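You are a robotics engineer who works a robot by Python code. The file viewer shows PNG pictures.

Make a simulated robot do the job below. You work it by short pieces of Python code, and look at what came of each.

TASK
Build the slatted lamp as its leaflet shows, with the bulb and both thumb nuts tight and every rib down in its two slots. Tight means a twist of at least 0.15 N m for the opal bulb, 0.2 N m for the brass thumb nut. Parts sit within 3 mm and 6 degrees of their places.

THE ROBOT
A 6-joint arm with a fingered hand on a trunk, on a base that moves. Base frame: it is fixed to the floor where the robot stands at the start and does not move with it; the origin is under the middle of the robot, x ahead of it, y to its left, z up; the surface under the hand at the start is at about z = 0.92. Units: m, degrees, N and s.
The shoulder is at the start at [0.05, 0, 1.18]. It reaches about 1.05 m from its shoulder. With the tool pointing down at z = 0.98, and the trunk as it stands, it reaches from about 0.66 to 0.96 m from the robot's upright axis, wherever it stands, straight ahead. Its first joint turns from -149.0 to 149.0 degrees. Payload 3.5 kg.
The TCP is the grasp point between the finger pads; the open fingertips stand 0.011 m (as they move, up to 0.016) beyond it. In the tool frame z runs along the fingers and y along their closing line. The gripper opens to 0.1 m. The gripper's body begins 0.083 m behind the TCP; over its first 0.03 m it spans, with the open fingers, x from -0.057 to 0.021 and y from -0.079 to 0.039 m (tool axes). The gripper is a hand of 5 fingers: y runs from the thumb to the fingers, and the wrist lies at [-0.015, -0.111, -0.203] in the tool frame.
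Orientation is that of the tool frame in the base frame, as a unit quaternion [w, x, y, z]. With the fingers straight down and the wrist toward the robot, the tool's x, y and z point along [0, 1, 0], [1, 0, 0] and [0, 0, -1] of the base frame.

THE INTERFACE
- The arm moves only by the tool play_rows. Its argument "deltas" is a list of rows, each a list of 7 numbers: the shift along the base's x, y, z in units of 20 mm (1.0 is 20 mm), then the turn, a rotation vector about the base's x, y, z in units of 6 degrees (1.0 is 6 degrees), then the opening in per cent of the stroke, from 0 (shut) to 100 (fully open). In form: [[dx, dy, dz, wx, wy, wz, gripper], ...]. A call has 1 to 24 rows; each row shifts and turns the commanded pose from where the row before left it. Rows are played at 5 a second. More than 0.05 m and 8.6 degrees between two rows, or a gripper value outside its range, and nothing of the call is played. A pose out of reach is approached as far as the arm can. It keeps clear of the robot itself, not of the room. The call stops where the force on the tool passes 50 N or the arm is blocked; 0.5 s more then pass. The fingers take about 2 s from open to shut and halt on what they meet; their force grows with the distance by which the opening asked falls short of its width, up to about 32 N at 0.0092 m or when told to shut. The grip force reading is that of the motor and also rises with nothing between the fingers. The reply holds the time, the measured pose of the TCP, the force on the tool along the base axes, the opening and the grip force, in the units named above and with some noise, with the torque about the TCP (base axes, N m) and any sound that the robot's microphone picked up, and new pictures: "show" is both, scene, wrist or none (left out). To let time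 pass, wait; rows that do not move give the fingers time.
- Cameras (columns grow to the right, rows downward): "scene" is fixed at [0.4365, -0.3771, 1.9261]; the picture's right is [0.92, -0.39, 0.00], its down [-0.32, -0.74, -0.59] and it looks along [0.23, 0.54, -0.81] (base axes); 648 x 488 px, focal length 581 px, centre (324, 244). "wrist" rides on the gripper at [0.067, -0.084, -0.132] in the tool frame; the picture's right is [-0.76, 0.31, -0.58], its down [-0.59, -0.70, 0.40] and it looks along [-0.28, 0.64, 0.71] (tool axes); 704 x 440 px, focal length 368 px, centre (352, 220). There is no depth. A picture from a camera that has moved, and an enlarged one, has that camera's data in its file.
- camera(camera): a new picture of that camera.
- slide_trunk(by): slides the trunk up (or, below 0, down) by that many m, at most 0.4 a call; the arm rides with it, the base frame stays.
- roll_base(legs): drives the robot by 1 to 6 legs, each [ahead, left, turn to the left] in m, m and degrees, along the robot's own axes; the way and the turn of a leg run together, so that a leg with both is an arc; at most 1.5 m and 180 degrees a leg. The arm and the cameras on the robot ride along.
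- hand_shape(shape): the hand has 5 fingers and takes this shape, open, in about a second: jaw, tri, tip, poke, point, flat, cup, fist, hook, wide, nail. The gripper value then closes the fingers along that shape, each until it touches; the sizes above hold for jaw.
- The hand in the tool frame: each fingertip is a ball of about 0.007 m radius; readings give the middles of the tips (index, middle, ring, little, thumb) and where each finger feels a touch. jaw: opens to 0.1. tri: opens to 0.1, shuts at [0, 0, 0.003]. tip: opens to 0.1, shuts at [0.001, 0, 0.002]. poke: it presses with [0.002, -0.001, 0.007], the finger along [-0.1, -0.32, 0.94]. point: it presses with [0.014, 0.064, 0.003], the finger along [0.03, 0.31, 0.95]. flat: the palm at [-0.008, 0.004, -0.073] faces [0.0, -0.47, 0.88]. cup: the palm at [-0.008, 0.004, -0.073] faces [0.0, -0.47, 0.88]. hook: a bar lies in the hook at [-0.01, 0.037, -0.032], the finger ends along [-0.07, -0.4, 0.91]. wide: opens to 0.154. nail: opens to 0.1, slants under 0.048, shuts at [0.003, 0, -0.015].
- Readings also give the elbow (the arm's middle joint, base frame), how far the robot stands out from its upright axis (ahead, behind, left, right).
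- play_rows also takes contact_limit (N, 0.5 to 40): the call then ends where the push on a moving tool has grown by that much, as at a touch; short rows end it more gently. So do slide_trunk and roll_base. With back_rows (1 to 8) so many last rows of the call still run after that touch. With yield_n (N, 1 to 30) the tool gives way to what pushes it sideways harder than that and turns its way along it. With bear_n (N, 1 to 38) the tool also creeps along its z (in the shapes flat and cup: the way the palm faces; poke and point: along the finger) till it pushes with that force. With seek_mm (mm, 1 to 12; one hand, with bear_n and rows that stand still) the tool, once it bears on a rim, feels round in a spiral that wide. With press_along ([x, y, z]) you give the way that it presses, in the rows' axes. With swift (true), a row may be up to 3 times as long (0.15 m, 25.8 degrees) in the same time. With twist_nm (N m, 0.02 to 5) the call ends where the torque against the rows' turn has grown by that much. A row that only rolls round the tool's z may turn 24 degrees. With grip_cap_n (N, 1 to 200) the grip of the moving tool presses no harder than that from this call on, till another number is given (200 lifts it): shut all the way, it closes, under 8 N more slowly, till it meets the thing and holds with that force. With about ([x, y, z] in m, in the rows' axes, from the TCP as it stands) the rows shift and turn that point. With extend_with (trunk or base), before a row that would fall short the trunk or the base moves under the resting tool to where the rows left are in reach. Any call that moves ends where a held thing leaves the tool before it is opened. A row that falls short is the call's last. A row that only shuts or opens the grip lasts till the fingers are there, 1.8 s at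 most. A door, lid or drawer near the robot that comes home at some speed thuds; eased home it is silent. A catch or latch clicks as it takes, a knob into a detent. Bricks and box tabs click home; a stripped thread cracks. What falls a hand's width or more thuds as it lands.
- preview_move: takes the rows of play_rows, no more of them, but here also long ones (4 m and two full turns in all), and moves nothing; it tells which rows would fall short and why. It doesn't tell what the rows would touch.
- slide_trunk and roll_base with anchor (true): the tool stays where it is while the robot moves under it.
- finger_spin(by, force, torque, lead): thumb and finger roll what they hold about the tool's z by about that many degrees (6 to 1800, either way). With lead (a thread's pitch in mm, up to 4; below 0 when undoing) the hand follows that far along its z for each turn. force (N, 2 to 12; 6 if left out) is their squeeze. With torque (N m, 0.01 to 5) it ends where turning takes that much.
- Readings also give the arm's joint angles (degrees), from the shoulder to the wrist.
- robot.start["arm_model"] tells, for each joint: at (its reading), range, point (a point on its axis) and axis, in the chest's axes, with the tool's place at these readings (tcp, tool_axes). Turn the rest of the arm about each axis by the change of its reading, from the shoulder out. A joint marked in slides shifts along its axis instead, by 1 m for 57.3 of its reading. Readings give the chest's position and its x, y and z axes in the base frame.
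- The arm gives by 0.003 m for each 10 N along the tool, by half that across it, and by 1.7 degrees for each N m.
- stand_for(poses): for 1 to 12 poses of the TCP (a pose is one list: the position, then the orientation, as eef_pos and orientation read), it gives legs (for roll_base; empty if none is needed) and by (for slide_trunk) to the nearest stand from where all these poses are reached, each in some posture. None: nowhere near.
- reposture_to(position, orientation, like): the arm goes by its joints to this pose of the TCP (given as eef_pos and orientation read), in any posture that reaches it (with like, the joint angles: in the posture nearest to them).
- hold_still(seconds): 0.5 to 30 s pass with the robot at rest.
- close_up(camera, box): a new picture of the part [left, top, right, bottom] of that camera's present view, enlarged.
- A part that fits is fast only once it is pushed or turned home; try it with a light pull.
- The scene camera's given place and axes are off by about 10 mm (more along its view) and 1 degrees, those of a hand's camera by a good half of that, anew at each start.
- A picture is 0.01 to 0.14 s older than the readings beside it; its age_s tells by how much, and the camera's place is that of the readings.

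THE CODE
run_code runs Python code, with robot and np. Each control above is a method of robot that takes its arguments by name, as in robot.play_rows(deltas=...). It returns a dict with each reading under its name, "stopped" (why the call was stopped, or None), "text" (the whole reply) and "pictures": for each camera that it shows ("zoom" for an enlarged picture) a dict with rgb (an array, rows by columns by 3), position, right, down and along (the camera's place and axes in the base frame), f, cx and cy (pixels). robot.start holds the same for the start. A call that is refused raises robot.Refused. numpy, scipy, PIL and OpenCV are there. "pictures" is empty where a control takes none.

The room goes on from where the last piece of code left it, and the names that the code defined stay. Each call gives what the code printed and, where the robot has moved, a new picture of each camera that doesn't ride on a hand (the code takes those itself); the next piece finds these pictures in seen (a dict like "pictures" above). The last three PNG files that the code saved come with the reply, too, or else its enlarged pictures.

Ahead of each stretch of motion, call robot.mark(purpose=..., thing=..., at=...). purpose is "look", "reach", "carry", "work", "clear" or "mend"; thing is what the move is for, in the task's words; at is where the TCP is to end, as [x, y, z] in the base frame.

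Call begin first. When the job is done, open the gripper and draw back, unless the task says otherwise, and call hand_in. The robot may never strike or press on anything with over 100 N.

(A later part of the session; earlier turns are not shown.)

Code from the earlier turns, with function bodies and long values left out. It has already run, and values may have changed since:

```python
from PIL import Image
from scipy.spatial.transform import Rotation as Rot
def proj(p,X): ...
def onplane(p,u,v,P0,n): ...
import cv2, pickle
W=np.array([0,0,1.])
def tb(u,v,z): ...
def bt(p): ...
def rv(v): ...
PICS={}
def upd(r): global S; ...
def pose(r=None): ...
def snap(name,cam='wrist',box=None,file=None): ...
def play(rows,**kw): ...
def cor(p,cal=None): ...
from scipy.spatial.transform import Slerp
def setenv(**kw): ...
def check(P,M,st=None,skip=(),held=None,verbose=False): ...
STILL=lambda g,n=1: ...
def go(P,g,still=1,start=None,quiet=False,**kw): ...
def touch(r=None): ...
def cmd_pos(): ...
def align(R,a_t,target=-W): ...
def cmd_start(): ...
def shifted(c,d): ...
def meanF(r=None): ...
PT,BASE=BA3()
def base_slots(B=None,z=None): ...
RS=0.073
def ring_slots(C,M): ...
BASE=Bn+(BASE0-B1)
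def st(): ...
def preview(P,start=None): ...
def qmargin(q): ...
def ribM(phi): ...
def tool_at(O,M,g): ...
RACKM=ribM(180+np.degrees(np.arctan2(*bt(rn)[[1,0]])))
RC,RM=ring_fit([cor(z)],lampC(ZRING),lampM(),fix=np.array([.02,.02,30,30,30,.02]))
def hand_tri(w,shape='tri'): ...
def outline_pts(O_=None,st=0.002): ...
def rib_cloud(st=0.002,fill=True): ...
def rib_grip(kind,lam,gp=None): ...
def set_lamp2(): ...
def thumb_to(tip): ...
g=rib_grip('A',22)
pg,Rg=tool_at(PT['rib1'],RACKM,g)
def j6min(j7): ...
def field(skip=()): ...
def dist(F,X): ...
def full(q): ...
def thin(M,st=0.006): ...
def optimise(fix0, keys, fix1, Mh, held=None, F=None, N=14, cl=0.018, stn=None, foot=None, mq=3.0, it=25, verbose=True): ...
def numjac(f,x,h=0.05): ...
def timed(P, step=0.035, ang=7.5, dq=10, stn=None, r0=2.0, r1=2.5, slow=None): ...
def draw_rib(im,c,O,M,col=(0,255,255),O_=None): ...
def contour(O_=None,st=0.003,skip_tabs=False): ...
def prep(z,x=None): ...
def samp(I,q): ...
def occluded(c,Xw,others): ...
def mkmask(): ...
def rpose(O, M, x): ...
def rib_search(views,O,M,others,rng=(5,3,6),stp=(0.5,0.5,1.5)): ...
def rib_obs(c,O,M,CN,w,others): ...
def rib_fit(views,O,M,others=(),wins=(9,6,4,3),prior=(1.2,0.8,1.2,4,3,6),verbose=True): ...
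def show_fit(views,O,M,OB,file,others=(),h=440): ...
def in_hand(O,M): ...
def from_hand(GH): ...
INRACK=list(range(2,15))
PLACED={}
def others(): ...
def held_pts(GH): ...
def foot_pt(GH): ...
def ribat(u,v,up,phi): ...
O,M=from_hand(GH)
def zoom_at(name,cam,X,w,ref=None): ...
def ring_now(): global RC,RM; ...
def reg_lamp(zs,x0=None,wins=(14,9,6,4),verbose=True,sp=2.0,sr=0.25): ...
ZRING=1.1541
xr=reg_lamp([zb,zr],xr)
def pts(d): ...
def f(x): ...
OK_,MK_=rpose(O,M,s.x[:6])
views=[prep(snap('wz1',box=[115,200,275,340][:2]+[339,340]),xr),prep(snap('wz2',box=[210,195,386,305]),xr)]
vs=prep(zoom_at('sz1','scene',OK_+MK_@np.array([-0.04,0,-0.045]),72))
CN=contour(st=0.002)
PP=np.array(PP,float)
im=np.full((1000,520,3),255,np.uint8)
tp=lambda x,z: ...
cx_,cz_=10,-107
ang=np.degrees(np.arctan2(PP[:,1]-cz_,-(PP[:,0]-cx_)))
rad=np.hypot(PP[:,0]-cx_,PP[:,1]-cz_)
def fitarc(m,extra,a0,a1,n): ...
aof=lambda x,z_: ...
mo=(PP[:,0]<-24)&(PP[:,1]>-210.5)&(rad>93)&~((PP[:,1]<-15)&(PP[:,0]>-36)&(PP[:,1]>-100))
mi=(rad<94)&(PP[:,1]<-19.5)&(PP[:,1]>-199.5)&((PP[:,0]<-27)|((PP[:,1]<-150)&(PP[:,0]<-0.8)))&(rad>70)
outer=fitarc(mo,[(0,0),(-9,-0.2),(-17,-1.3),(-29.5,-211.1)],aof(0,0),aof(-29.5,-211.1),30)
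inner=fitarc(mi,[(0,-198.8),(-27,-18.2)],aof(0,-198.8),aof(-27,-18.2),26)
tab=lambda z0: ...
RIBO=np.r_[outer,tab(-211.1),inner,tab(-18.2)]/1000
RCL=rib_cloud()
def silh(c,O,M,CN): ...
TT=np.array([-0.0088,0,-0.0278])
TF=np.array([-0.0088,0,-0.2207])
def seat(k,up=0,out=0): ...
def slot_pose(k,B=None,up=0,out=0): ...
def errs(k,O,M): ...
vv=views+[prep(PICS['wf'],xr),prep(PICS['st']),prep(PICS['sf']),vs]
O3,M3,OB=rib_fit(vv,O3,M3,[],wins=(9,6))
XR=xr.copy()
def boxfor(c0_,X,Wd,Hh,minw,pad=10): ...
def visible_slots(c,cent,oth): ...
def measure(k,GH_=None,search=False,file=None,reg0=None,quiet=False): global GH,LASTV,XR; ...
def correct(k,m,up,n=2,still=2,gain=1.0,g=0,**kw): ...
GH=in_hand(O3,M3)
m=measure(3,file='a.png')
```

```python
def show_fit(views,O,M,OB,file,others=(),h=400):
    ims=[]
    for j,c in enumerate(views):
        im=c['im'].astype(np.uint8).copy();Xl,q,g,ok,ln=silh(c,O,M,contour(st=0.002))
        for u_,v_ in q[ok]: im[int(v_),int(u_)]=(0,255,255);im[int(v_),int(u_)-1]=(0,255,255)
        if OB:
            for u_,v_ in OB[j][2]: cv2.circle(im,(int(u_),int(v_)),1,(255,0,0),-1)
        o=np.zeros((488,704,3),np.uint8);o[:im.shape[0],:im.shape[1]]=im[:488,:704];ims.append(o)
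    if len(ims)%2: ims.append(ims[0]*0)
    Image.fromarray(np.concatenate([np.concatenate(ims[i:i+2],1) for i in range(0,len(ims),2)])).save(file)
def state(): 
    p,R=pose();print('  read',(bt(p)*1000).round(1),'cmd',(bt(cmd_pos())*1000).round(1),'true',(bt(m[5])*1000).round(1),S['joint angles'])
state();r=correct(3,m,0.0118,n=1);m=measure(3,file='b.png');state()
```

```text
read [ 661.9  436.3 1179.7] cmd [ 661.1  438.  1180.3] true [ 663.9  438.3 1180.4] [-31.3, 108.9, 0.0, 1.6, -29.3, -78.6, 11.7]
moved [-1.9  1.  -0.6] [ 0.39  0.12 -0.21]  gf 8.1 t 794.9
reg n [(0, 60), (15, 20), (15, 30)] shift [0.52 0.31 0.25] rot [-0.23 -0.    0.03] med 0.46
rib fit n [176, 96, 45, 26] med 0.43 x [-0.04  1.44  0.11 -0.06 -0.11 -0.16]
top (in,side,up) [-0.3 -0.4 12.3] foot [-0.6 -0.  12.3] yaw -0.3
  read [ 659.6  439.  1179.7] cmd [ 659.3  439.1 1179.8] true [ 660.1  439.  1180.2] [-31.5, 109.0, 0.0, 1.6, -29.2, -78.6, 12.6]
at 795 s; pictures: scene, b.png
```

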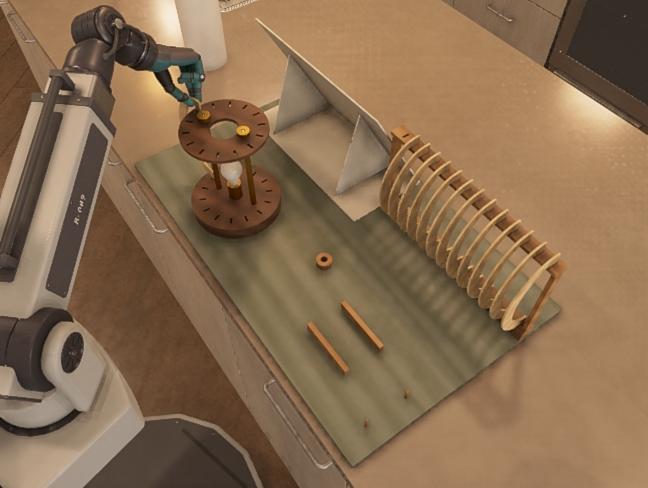

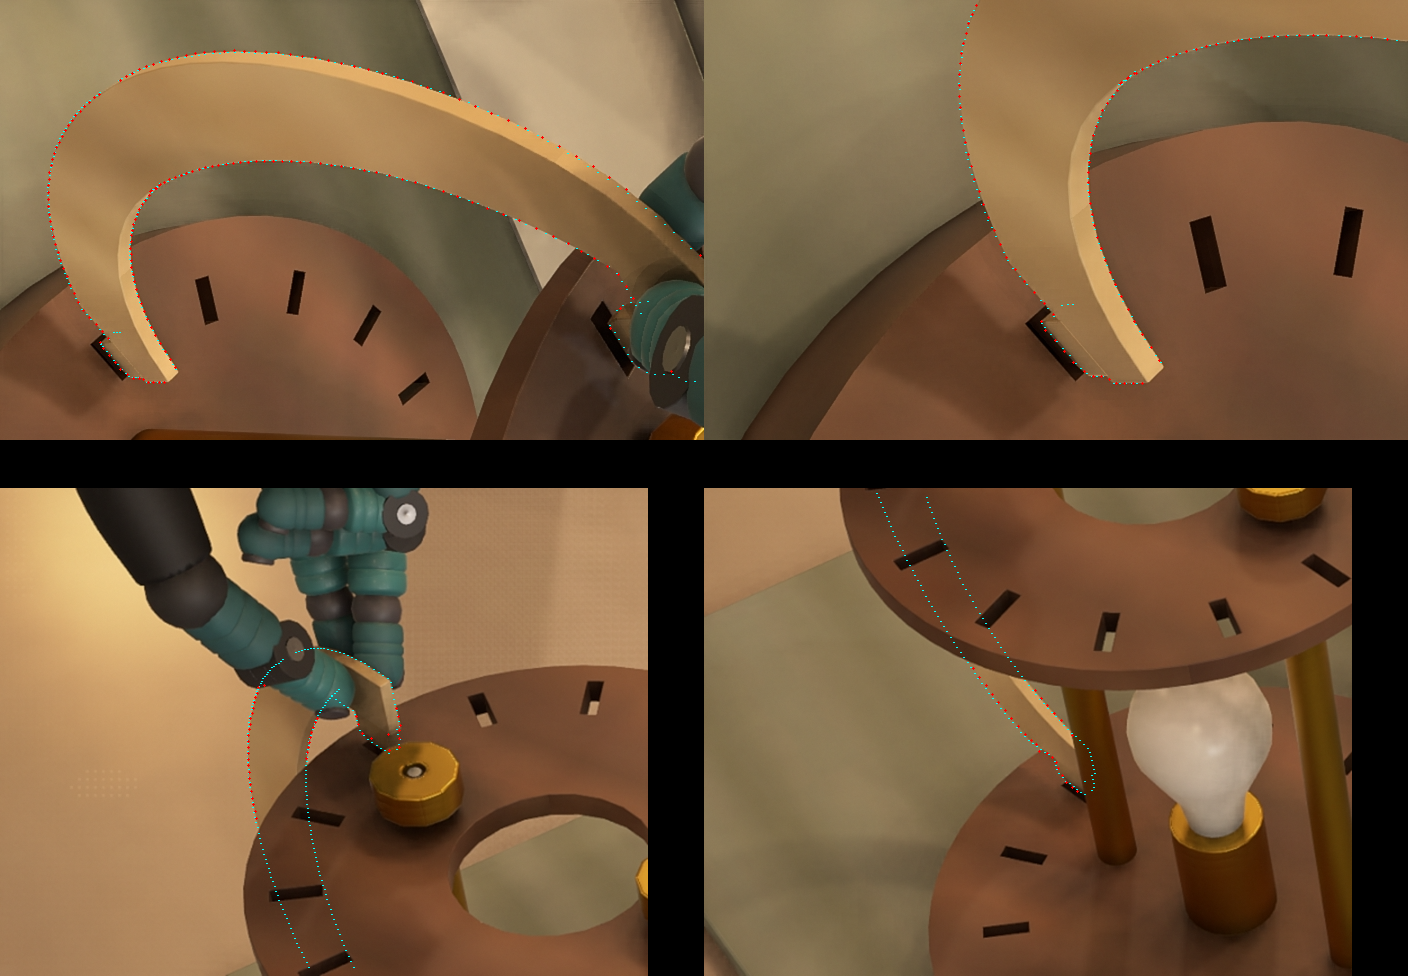

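```python
def insert(up,extra=0.8,lat=(0,0,0),lim=3.5):
    D=up+extra;n=int(np.ceil(D/2.2));rows=[[0,0,-D/n/20,0,0,0,0] for _ in range(n)];rows[0][:2]=list(map(float,np.array(lat)[:2]/20))
    r=play(rows+STILL(0,2),contact_limit=lim);print('insert',r['stopped'] or 'full way','F',meanF().round(1),'gf',r['grip_force'],'t',r['time'],[l for l in r['text'].split('\n') if l.startswith('sound')]);return r
robot.mark(purpose='carry',thing='rib',at=list(map(float,tool_at(*seat(3),GH)[0])))
r=insert(12.3);m=measure(3,file='b.png');state();touch()
```

```text
insert stopped in row 8: the force on the tool changed by as much as was asked; the commanded pose now lies on the row's line, as far along as the tool got F [1.8 0.4 2.6] gf 7.7 t 797.3 []
reg n [(0, 60), (12, 20)] shift [0.9  2.17 0.54] rot [-0.19  0.11  0.08] med 0.36
rib fit n [164, 91, 21, 30] med 0.4 x [ 2.51  0.04 -0.1   0.2  -0.26  0.31]
top (in,side,up) [ 0.  -0.3  0.3] foot [0.4 0.4 0.3] yaw 0.0
  read [ 658.8  439.2 1167.8] cmd [ 658.5  438.7 1167.3] true [ 659.6  441.2 1168.3] [-31.5, 107.7, 0.0, 1.3, -29.4, -77.5, 13.2]
['mean force: [1.69, 0.74, 2.64]', 'ft_torque: [0.01, -0.04, 0.02]', 'fingertips: [[0.008, 0.0102, 0.0031], [-0.0088, 0.006, 0.0041], [-0.0227, -0.0191, -0.0551], [-0.0319, -0.017, -0.0623], [0.0, -0.0075, 0.0018]]', 'touch: [[0.0098, 0.0036, 0.0025], [-0.0068, 0.0006, 0.0033], -, -, [-0.0011, -0.0007, 0.0031]]', "stopped in row 8: the force on the tool changed by as much as was asked; the commanded pose now lies on the row's line, as far along as the tool got"]
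at 797 s; pictures: scene, b.png
```

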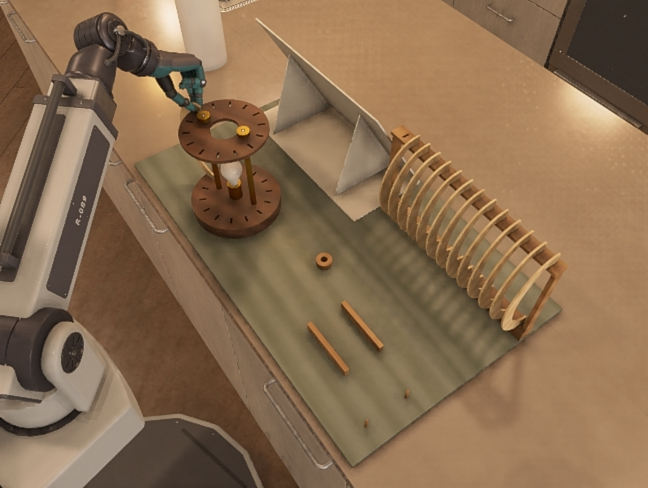

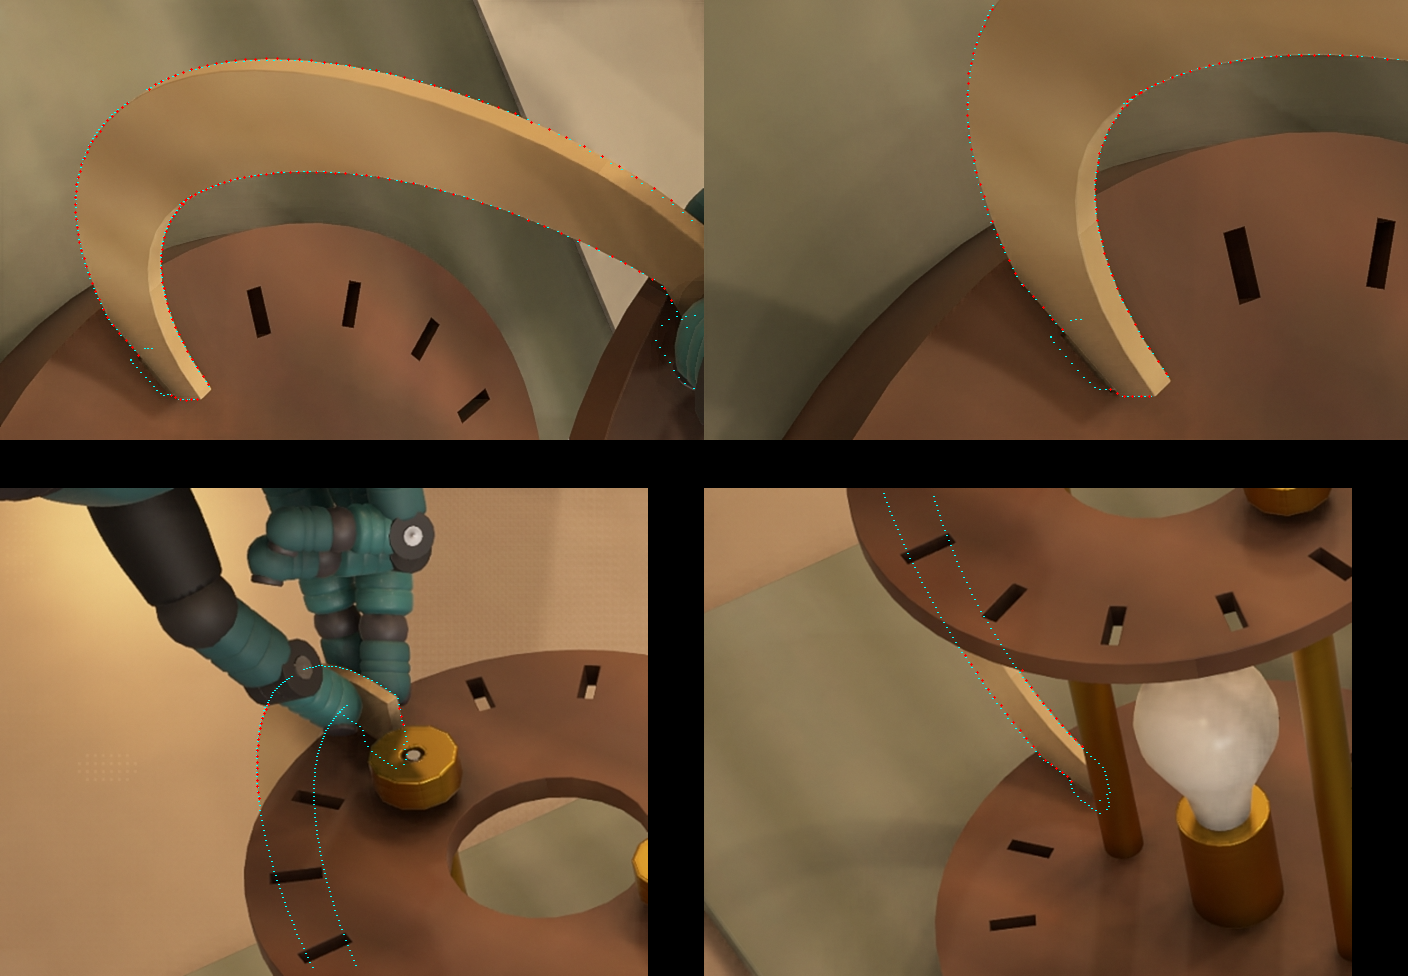

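```python
def placed(k):
    O,M=seat(k);PLACED[k]=(O,M);setenv(**{f'L{k}':O+RCL@M.T})
def replace_all():
    for k in list(PLACED): placed(k)
def run(P,gs,c0,still=0,**kw):
    for i in range(0,len(P),24):
        t=preview(P[i:i+24],c0 if i==0 else None if False else c0)['text'] if i==0 else 'every row'
        if 'every row' not in t: print('PREVIEW',t[:200]);raise Exception('out of reach')
    return go(P,gs,still=still,start=c0,quiet=True,**kw)
def reach_rib(i,kind,lam,seed=None,release=True,yawoff=0,N=10):
    global pg,Rg,g,GH
    g=rib_grip(kind,lam);pg,Rg=tool_at(PT[f'rib{i}']-W*0.0005,RACKM,g);F=field();c0=cmd_start();p,R=c0
    back=(W*0.6-R[:,2]*0.4);back/=np.linalg.norm(back)
    fix0=[c0,(p+back*0.012,R),(p+back*0.028,R)];y=Rg[:,1]*0.001
    if seed is None: seed=[((p+pg)/2+W*0.07,Slerp([0,1],Rot.from_matrix([R,Rg]))(0.5).as_matrix())]
    Pw,Q,cst=optimise(fix0,seed,[(pg-Rg[:,2]*0.038+y,Rg),(pg-Rg[:,2]*0.016+y,Rg)],hand_tri(0.014),F=F,N=N,cl=0.024,verbose=False)
    P=timed(Pw,step=0.04,ang=8,dq=11);Qs,Cl=check(P[2:-2],hand_tri(0.014));mm=min(qmargin(q) for q in Qs);print('cost',round(cst,1),'margin',round(mm,1))
    assert min(c[0] for c in Cl)>0.005
    t=preview(P[:24],c0)['text'];assert 'every row' in t,t
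    if release:
        robot.mark(purpose='clear',thing='rib',at=list(map(float,fix0[-1][0])));r=play(STILL(14,1));ft=np.array(S['fingertips']);print('open',ft[[0,1,4],1]*1000)
        if min(ft[0,1],ft[1,1],-ft[4,1])<0.0105: r=play(STILL(14,2));ft=np.array(S['fingertips']);print('open',ft[[0,1,4],1]*1000)
    robot.mark(purpose='reach',thing='rib',at=list(map(float,pg)))
    r=go(P,[14]*5+[9.5]*(len(P)-5),still=1,start=c0);print('tips y',np.array(S['fingertips'])[[0,1,4],1]*1000);return r
def take_rib(i,lift=0.043):
    global GH
    ft=np.array(S['fingertips'])[[0,1,4],1]*1000;assert min(ft[0],ft[1],-ft[2])>10.3 and -ft[2]<14.5,ft
    c0=cmd_start();y=Rg[:,1]*0.001
    r=go([(pg-Rg[:,2]*h+y,Rg) for h in (0.012,0.007,0.002,0)],9.5,still=1,start=((c0[0]+pose()[0])/2,c0[1]),contact_limit=4,quiet=True)
    assert not r['stopped']
    r=play([list(map(float,np.r_[-y/0.02,0,0,0,0]))]+STILL(0,3),grip_cap_n=8);st();assert r['grip_force']>5
    GH=in_hand(PT[f'rib{i}']-W*0.0005,RACKM);INRACK.remove(i);setenv(**{f'rib{i}':None})
def lift_rib(k,lift=43):
    robot.mark(purpose='carry',thing='rib',at=list(map(float,tool_at(*seat(k),GH)[0])))
    r=play([[0,0,d/20,0,0,0,0] for d in (3,4.5,5)],contact_limit=5);assert not r['stopped']
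    rest=lift-12.5;r=play([[0,0,rest*f/20,0,0,0,0] for f in (0.3,0.45,0.25)]+STILL(0,2));st()
def hang(file=None,yaw0=None):
    global GH
    O,M=from_hand(GH);ft=np.array(S['fingertips']);sg=np.sign((M.T@pose()[1])[0,0]);y0=np.degrees(np.arctan2(ft[0,1]-ft[1,1],0.0165))*-1 if yaw0 is None else yaw0
    O,M=rpose(O,M,[0,0,0,0,0,y0]);cw=cor(snap('_w'));e=outline_pts(st=0.004);Xr=O+np.c_[e[:,0],0*e[:,0],e[:,1]]@M.T
    vw=prep(snap('_w1',box=boxfor(cw,Xr,704,440,200,35)));(O1,M1),b=rib_search([vw],O,M,others(),rng=(4,2.5,6))
    O2,M2,OB=rib_fit([vw],O1,M1,others(),prior=(1.0,0.5,0.5,4,3,6));GH=in_hand(O2,M2);print('hangs',np.degrees(Rot.from_matrix(RACKM.T@M2).as_rotvec()).round(1),np.round(b,1))
    if file: show_fit([vw],O2,M2,OB,file)
placed(3)
r=reach_rib(2,'A',22)
z=snap('wz',box=[250,240,426,350]);im=np.asarray(z['rgb']).copy()
for i in (2,3): draw_rib(im,cor(z),PT[f'rib{i}'],RACKM)
Image.fromarray(im).save('a.png')
```

```text
n 11 qmin [-24.3 106.5   1.9 -18.5 -89.1 -98. ] qmax [ 22.9 115.   11.7  38.7 -75.   -1. ] dq 10.7 clear (0.0246, 'leaflet', 'f02') at 9
cost 11.1 margin 3.0
open [ 15.2  14.  -14.1]
t 802.8 stop None at [0.9401 0.1137 1.1813] err mm [ 2.6  0.4 -0.6] deg [-0.11 -0.27 -0.1 ] F [-0.6  0.1 -0.6] w 0.0113 gf 0.0
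tips y [ 12.3  11.9 -13.1]
at 803 s; pictures: scene, a.png
```

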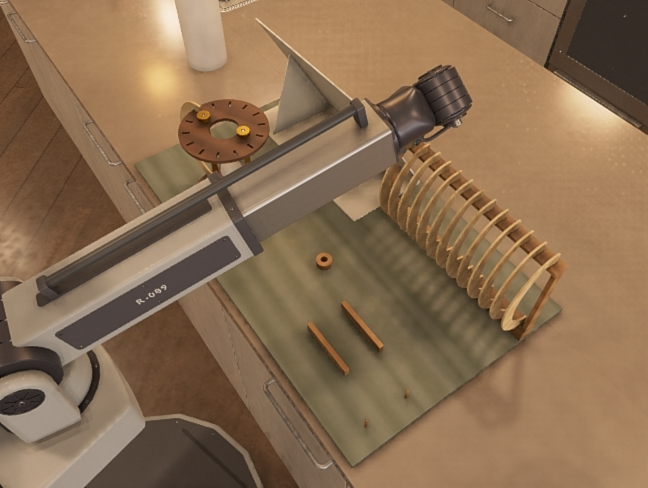

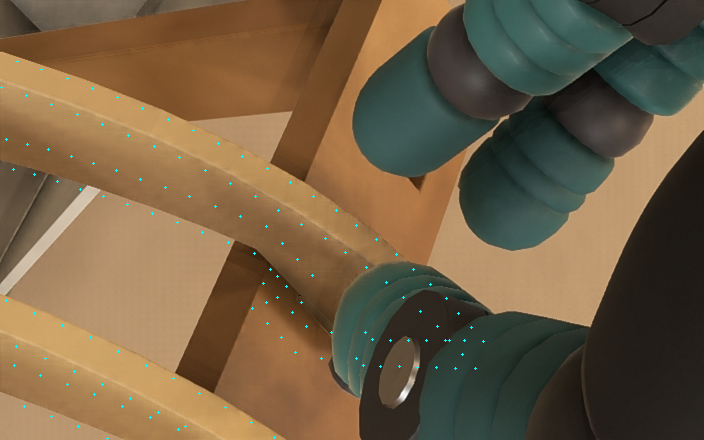

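```python
take_rib(2);lift_rib(2);touch();hang('a.png')
def plan_carry(k,keys,fix0=None,N=12,up=0.0148,cl=0.022,appr=(0.024,0.014),show_=False,F=None):
    F=field() if F is None else F;c0=cmd_start();p,R=c0
    if fix0 is None: fix0=[c0,(p+tb(-0.025,0,0.006),R),(p+tb(-0.05,0,0.009),R)]
    tgt=[tool_at(*seat(k,appr[0],appr[1]),GH),tool_at(*seat(k,up,0.0005),GH)]
    Pw,Q,cst=optimise(fix0,[tool_at(*ribat(*a),GH) for a in keys],tgt,hand_tri(0.004),held_pts(GH),F,N=N,foot=foot_pt(GH),cl=cl,verbose=False)
    P=timed(Pw,step=0.032,ang=7.5,dq=10.5,r1=3.5);Qs,Cl=check(P,hand_tri(0.004),held=held_pts(GH));print('cost',round(cst,1),'margins',[round(qmargin(q)) for q in Qs]);print('clear',[int(c[0]*1000) for c in Cl])
    t=preview(P[:24],c0)['text'];print(t[:22] if 'every row' in t else t[:300])
    if show_:
        for p_,R_ in P[::2]:
            M_=R_@GH[1].T;print(bt(p_-M_@GH[0]),'phi',round(np.degrees(np.arctan2(*bt(-M_[:,0])[[1,0]]))),'foot',bt(p_+R_@foot_pt(GH)))
    return P,c0,('every row' in t and min(c[0] for c in Cl[1:-3])>0.009 and min(qmargin(q) for q in Qs)>0.5)
P,c0,ok=plan_carry(2,[(0.84,0.14,0.05,140),(0.82,0.30,0.04,105),(0.76,0.42,0.035,88)]);print(ok)
```

```text
t 805.9 None at [0.9418 0.1123 1.1676] F [-0.1  0.3  0.3] T [0.   0.   0.03] w 0.0022 gf 7.6 ['touch: [[0.0089, 0.0009, 0.0018], [-0.008, 0.0011, 0.0037], -, -, [0.0, -0.003, 0.0014]]']
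t 808.1 None at [0.942  0.1115 1.2111] F [-0.3  0.2 -0.3] T [ 0.01 -0.02  0.04] w 0.001 gf 8.4 ['touch: [[0.0092, 0.0029, 0.0014], [-0.009, 0.0015, 0.0041], -, -, [0.0001, -0.003, 0.0031]]']
['mean force: [-0.34, 0.18, -0.33]', 'ft_torque: [0.01, -0.02, 0.04]', 'fingertips: [[0.0088, 0.0076, 0.0021], [-0.0091, 0.0066, 0.0038], [-0.0231, -0.0185, -0.055], [-0.033, -0.0174, -0.0613], [0.0006, -0.0075, 0.0026]]', 'touch: [[0.0092, 0.0029, 0.0014], [-0.009, 0.0015, 0.0041], -, -, [0.0001, -0.003, 0.0031]]']
rib fit n [134] med 0.22 x [-0.1   0.34  0.02  0.12 -0.17  1.01]
hangs [ 0.1 -0.2 -1. ] [77.4  0.   0.   1.5]
n 22 qmin [-33.  105.8   3.8 -42.8 -99.4 -99.1] qmax [ 23.6 112.   12.5  39.9 -70.7  43.2] dq 10.3 clear (0.004, 'ring', 'held') at 21
cost 12.8 margins [5, 4, 3, 3, 4, 7, 13, 16, 15, 15, 17, 19, 21, 23, 25, 27, 28, 23, 18, 16, 16, 16]
clear [25, 24, 23, 27, 33, 42, 45, 48, 50, 51, 41, 28, 23, 23, 23, 24, 28, 34, 28, 13, 5, 4]
every row is in reach

True
at 808 s; pictures: scene, a.png
```

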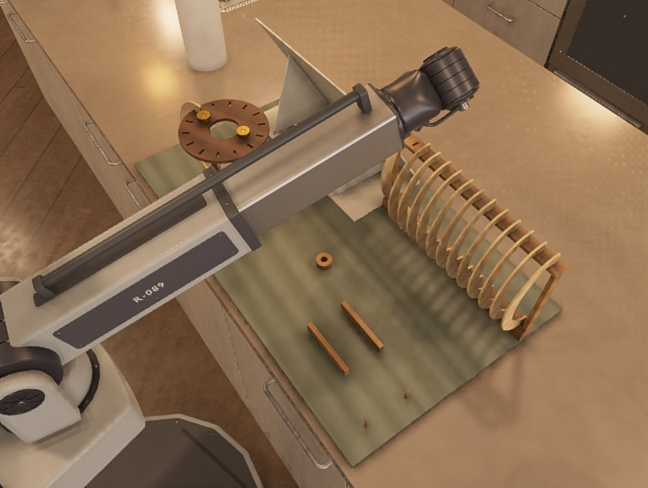

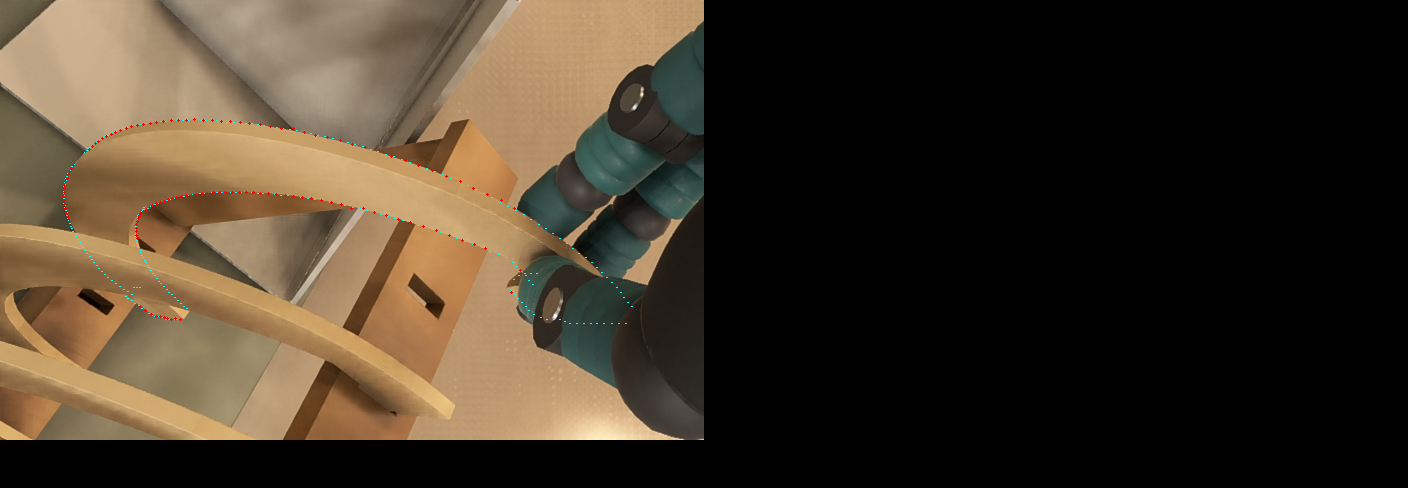

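```python
r=go(P,0,still=2,start=c0);touch()
m=measure(2,search=dict(rng=(2,1.5,6)),file='b.png');state()
```

```text
t 813.6 stop None at [0.7012 0.4443 1.1808] err mm [ 1.5 -0.2 -1.1] deg [-0.04  0.29  0.44] F [ 0.3 -0.1 -0.7] w 0.001 gf 8.2
['mean force: [-0.07, 0.12, -0.15]', 'ft_torque: [-0.01, 0.02, 0.0]', 'fingertips: [[0.0088, 0.0076, 0.0021], [-0.0091, 0.0066, 0.0038], [-0.0231, -0.0185, -0.055], [-0.033, -0.0174, -0.0613], [0.0001, -0.0073, 0.0033]]', 'touch: [[0.0087, 0.0019, 0.0017], [-0.0097, 0.0014, 0.0039], -, -, [-0.0003, -0.0029, 0.0027]]']
reg n [(0, 60), (6, 30), (7, 20)] shift [1.1  1.07 1.59] rot [-0.09  0.1   0.11] med 0.48
search [86.4 -1.  -0.5  3. ]
rib fit n [173, 98, 42, 14] med 0.44 x [-0.74 -2.72 -1.14  0.58 -0.43 -2.96]
top (in,side,up) [-2.2 -0.4 14.1] foot [ 1.7 -2.9 14.2] yaw 0.6
  read [ 701.2  444.3 1180.8] cmd [ 699.9  445.1 1182.1] true [ 702.4  445.4 1182.5] [-32.2, 105.7, 0.0, 7.6, -42.5, -98.5, 42.5]
at 814 s; pictures: scene, b.png
```

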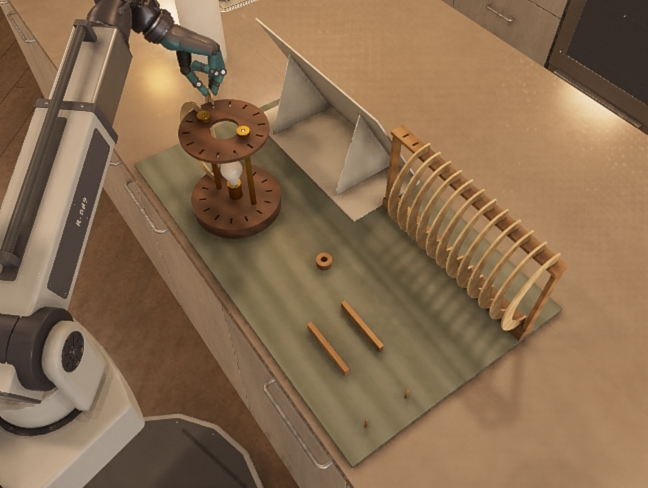

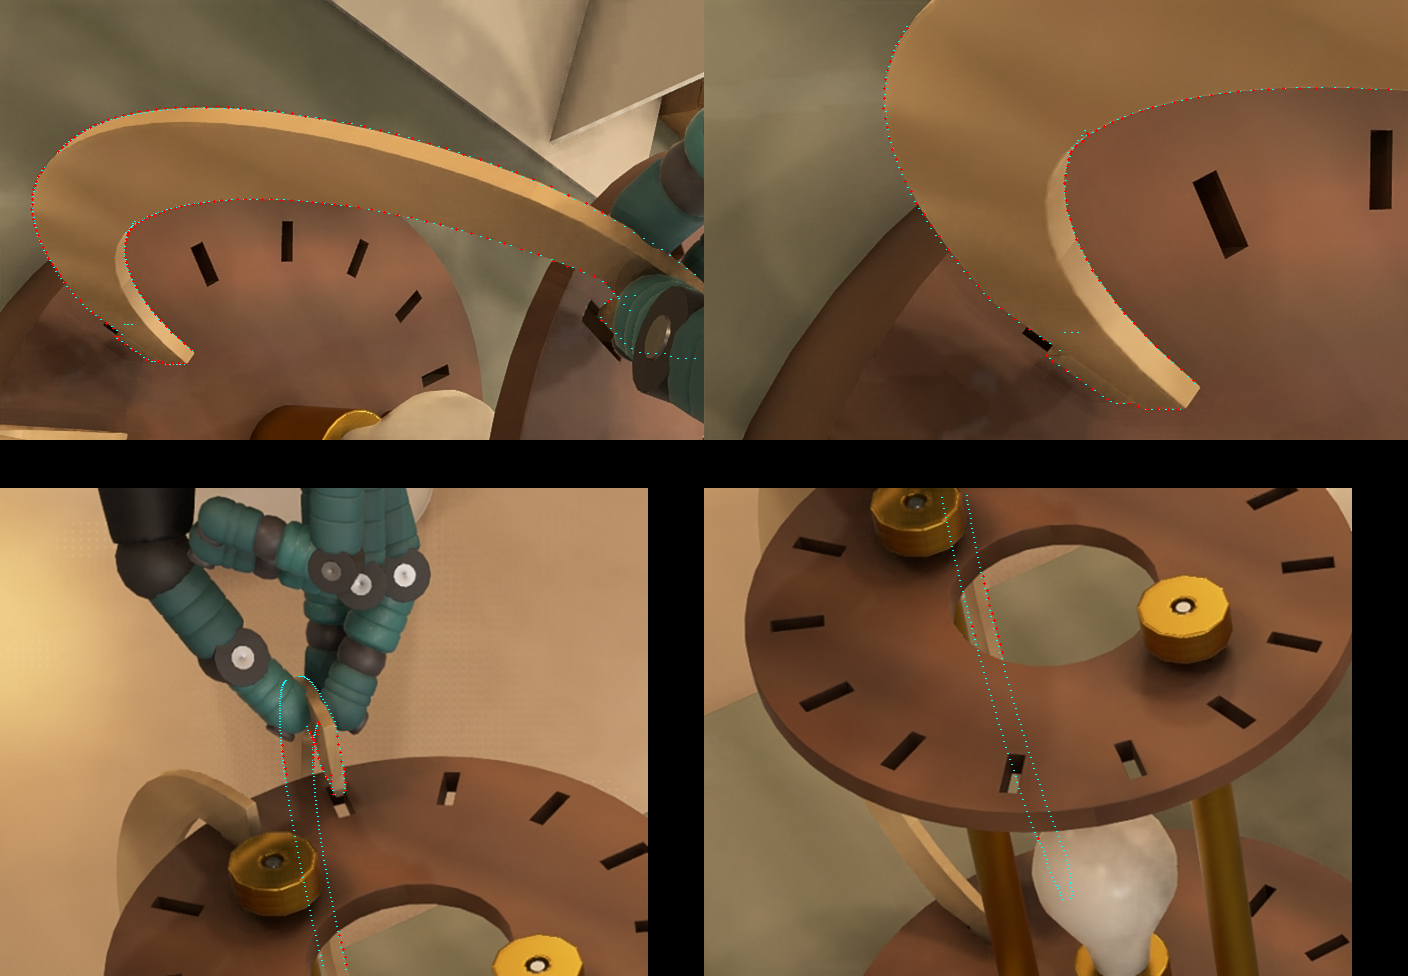

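```python
import inspect
robot.mark(purpose='carry',thing='rib',at=list(map(float,tool_at(*seat(2),GH)[0])))
correct(2,m,0.0118,n=2)
m=measure(2,file='fit.png')
```

```text
moved [-0.3 -2.7 -2. ] [ 0.96 -0.98 -0.6 ]  gf 8.3 t 814.7
reg n [(0, 60), (8, 30), (8, 20)] shift [ 1.25 -0.13  1.01] rot [-0.08  0.17  0.05] med 0.38
rib fit n [173, 92, 47, 20] med 0.44 x [-0.64  2.    0.8   0.03  0.02 -0.09]
top (in,side,up) [ 1.1  1.2 12.4] foot [ 1.3  0.9 12.4] yaw -0.2
at 815 s; pictures: scene, fit.png
```

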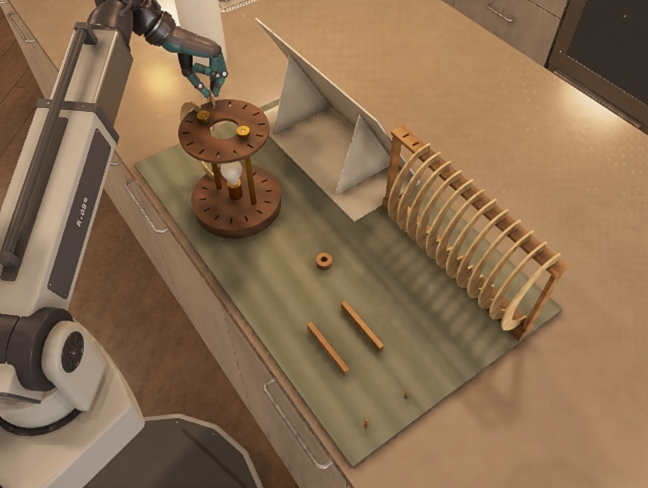

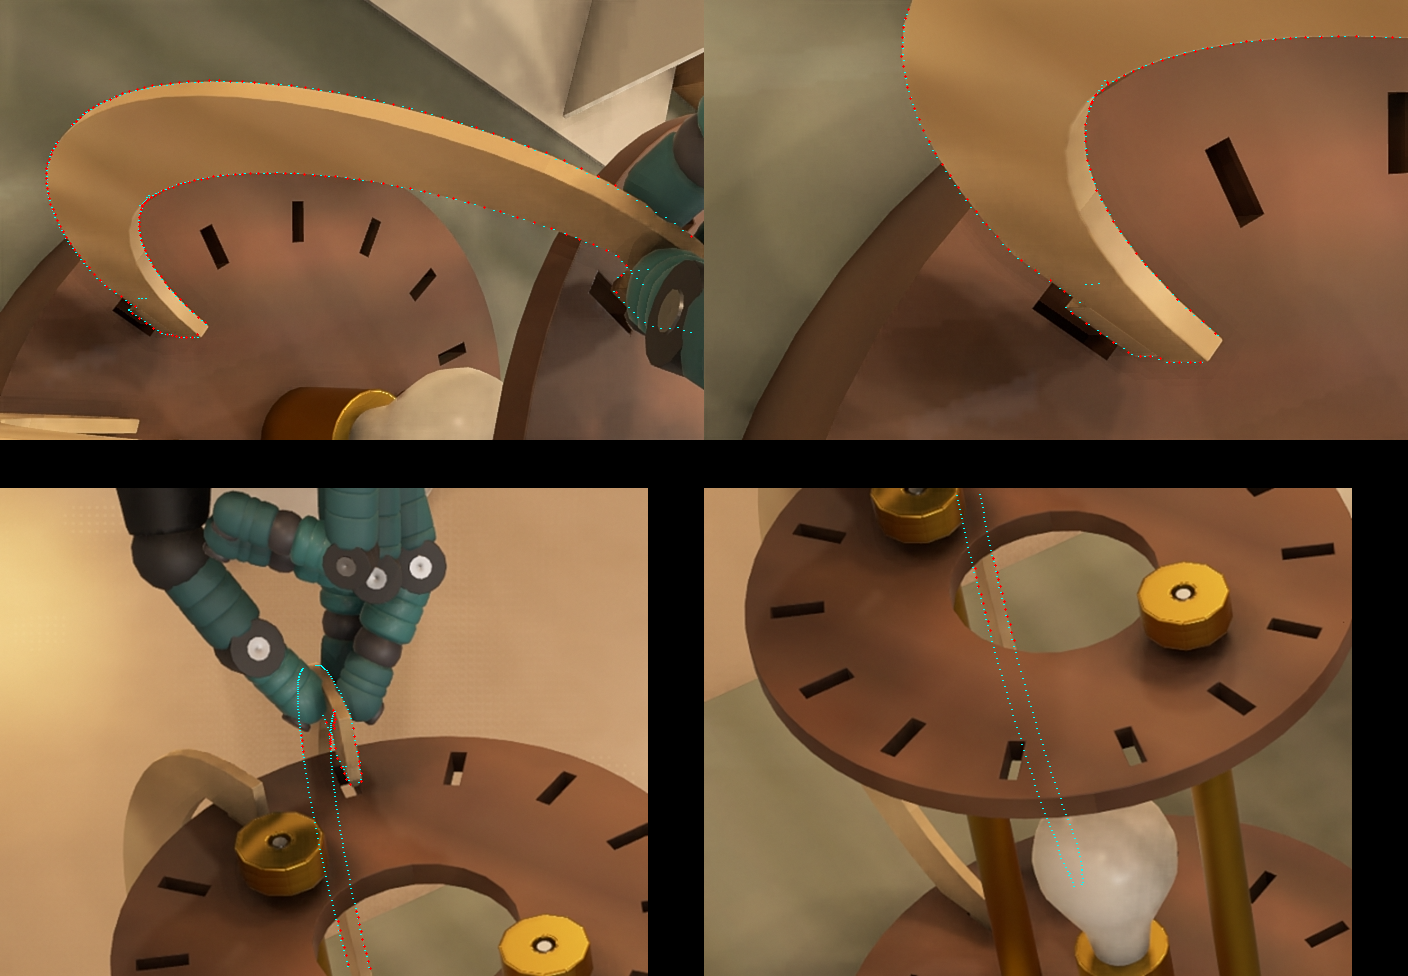

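```python
correct(2,m,0.0110,n=1,gain=0.8)
m=measure(2)
```

```text
moved [-0.8  1.1 -1.1] [ 0.03 -0.08  0.2 ]  gf 8.2 t 815.4
reg n [(0, 60), (6, 30), (1, 20)] shift [1.49 1.89 0.01] rot [-0.21  0.35  0.11] med 0.42
rib fit n [171, 95, 42, 20] med 0.51 x [ 2.95 -0.46  1.03  0.28 -0.39 -0.29]
top (in,side,up) [-0.4  0.4 11.4] foot [-0.   1.1 11.4] yaw -0.5
at 815 s; pictures: scene, 1281_zoom.png, 1282_zoom.png, 1283_zoom.png
```

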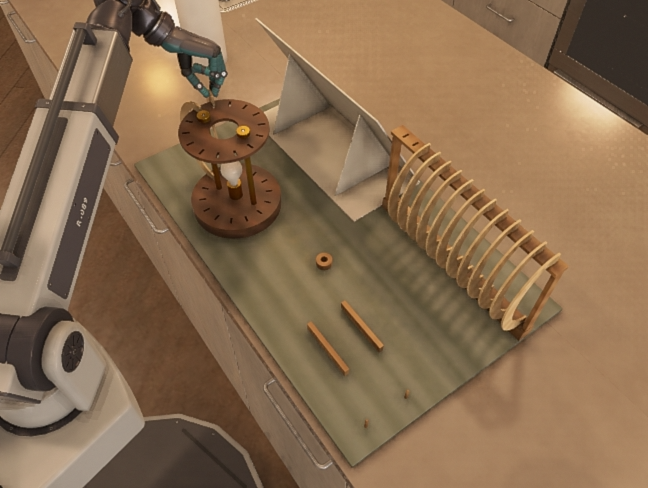

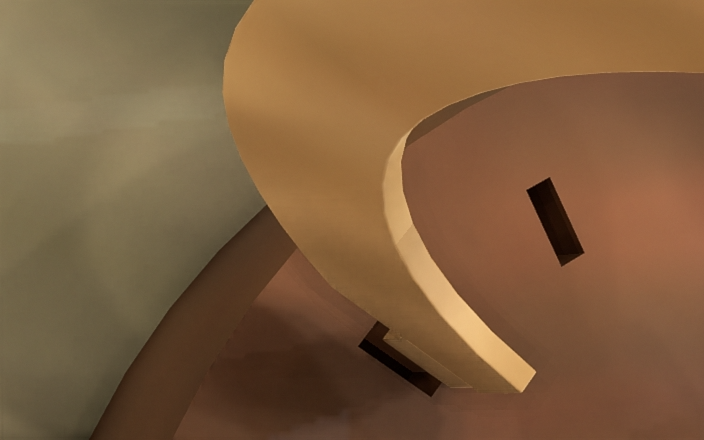

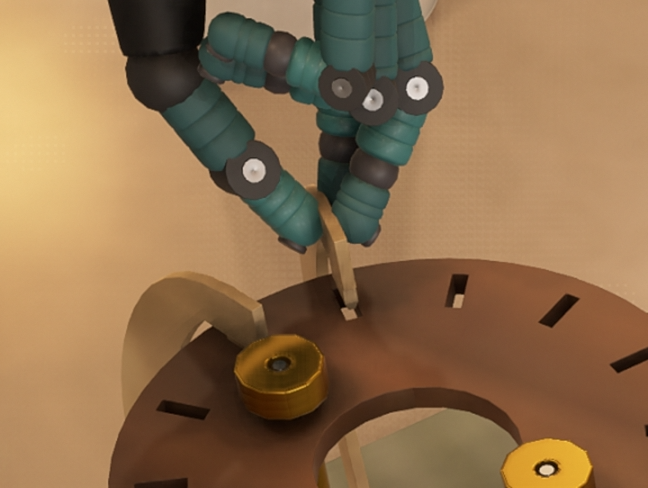

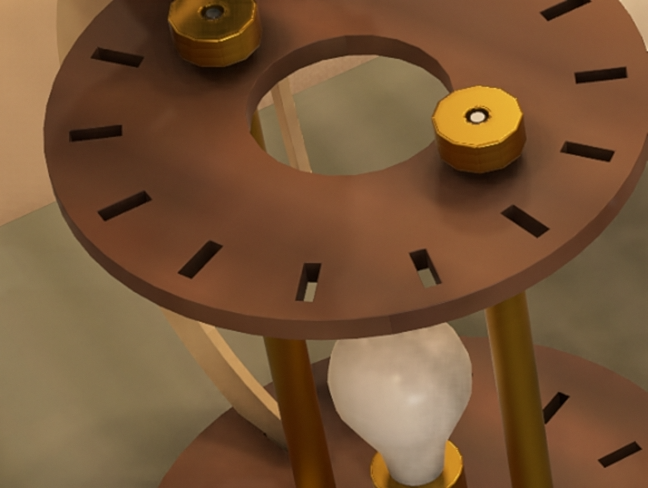

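```python
Ms=seat(2)[1]
robot.mark(purpose='work',thing='rib',at=list(map(float,tool_at(*seat(2),GH)[0])))
r=insert(m[2][2],lat=-Ms[:,1]*0.6)
m=measure(2,file='fit.png')
```

```text
insert stopped in row 3: the force on the tool changed by as much as was asked; the commanded pose now lies on the row's line, as far along as the tool got F [ 0.3 -0.1  0.4] gf 8.2 t 816.5 []
reg n [(0, 60), (0, 30), (0, 40)] shift [1.04 0.49 0.38] rot [-0.05  0.06  0.12] med 0.45
rib fit n [169, 98, 37, 20] med 0.54 x [-0.71 -0.5   1.14 -0.1  -0.39  0.43]
top (in,side,up) [ 0.8 -0.4 12. ] foot [ 1.7  0.8 12. ] yaw -0.1
at 817 s; pictures: scene, fit.png
```

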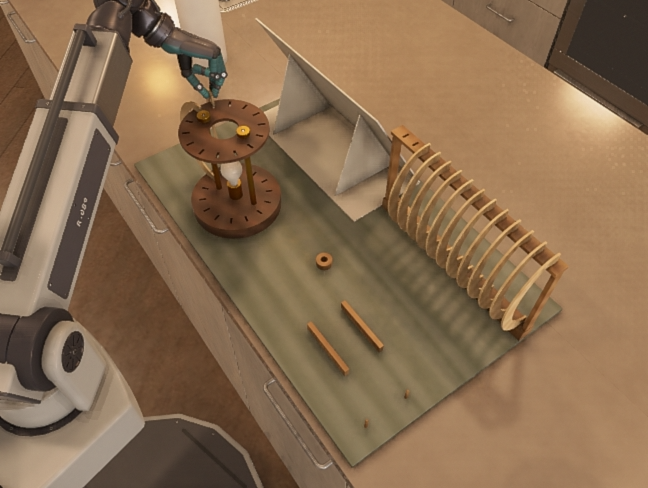

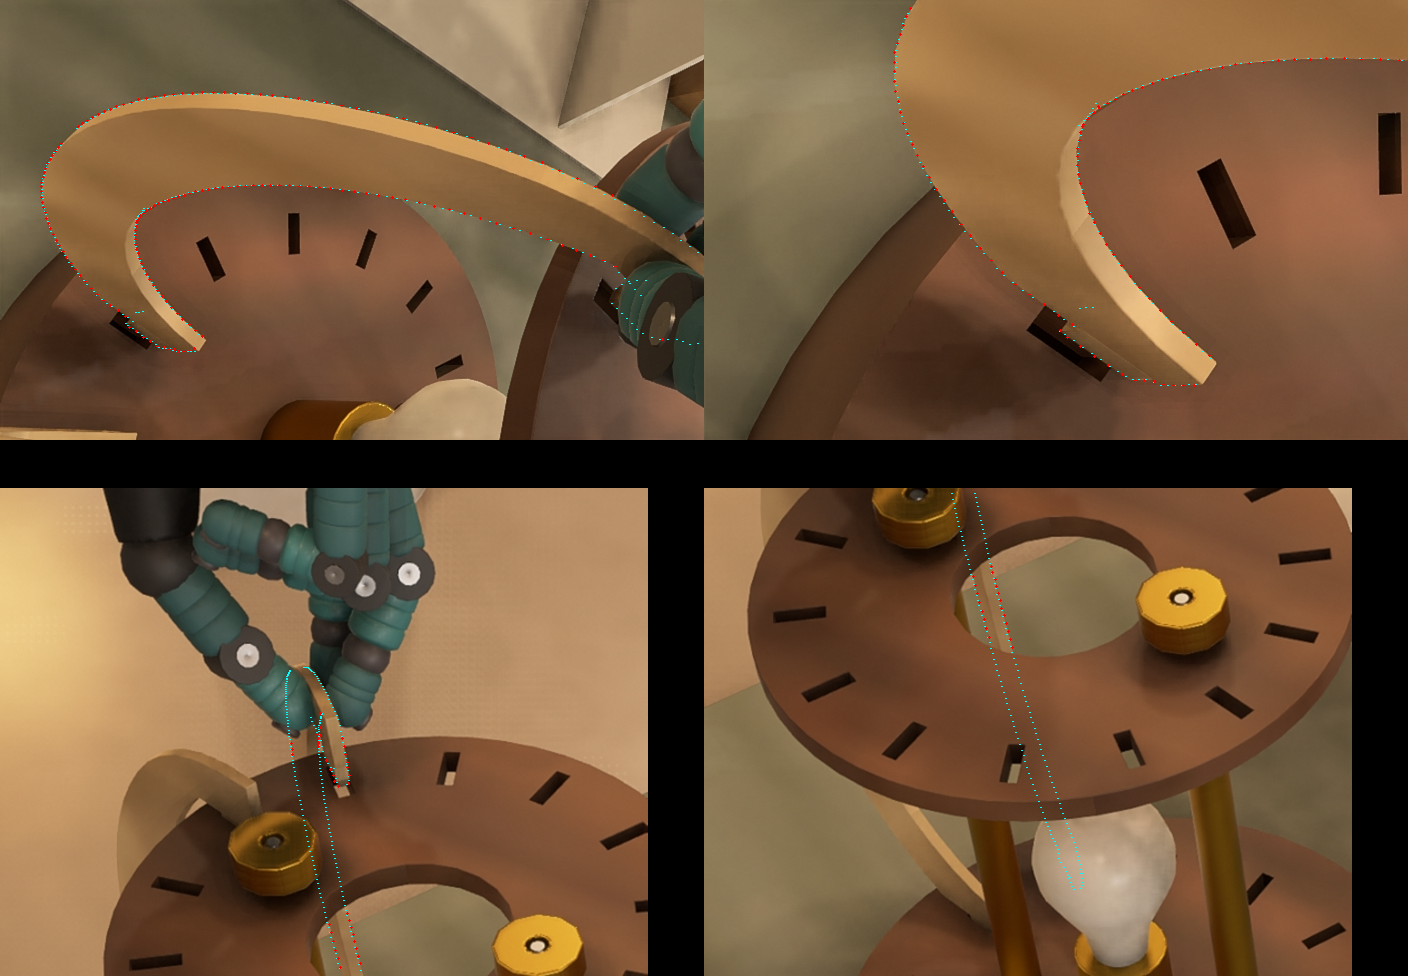

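```python
correct(2,m,0.0104,n=1,gain=1.0)
m=measure(2,file='fit.png')
```

```text
moved [ 0.6  0.5 -1.5] [0.36 0.28 0.09]  gf 8.0 t 817.2
reg n [(0, 60), (0, 30), (1, 40)] shift [0.64 0.43 0.05] rot [ 0.05 -0.13  0.15] med 0.44
rib fit n [170, 99, 41, 19] med 0.62 x [ 0.35 -0.67  0.12 -0.42  0.    0.14]
top (in,side,up) [0.8 0.2 9.6] foot [ 1.  -0.3  9.6] yaw 0.0
at 817 s; pictures: scene, fit.png
```

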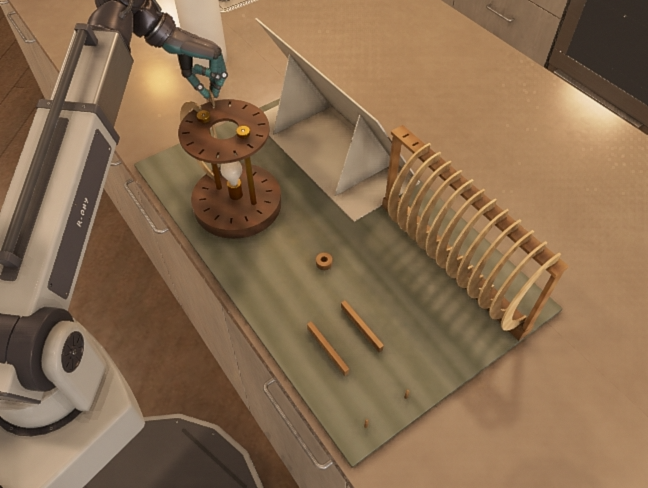

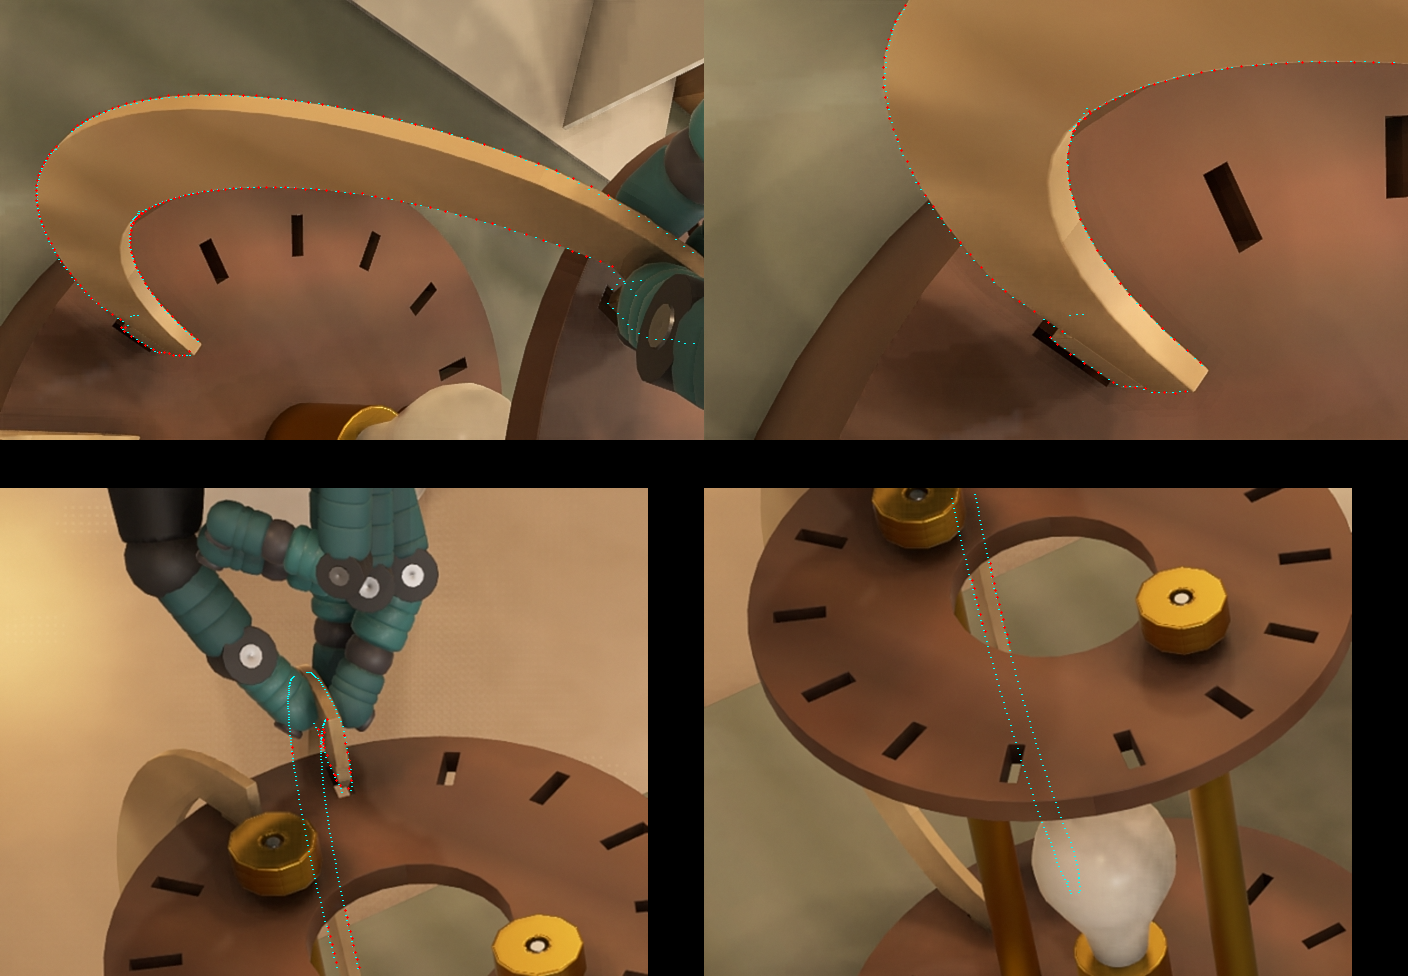

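```python
r=insert(m[2][2],lat=-Ms[:,0]*0.8)
m=measure(2,file='fit.png')
```

```text
insert full way F [-0.3 -3.1  1.1] gf 8.6 t 818.8 []
reg n [(0, 60), (0, 30)] shift [0.79 0.99 0.4 ] rot [0.01 0.01 0.14] med 0.41
rib fit n [160, 78, 31, 21] med 0.49 x [-0.62  2.16 -0.23  0.22  0.06  0.37]
top (in,side,up) [ 0.3 -0.1  1.1] foot [ 0.2 -0.   1.1] yaw 0.5
at 819 s; pictures: scene, fit.png
```

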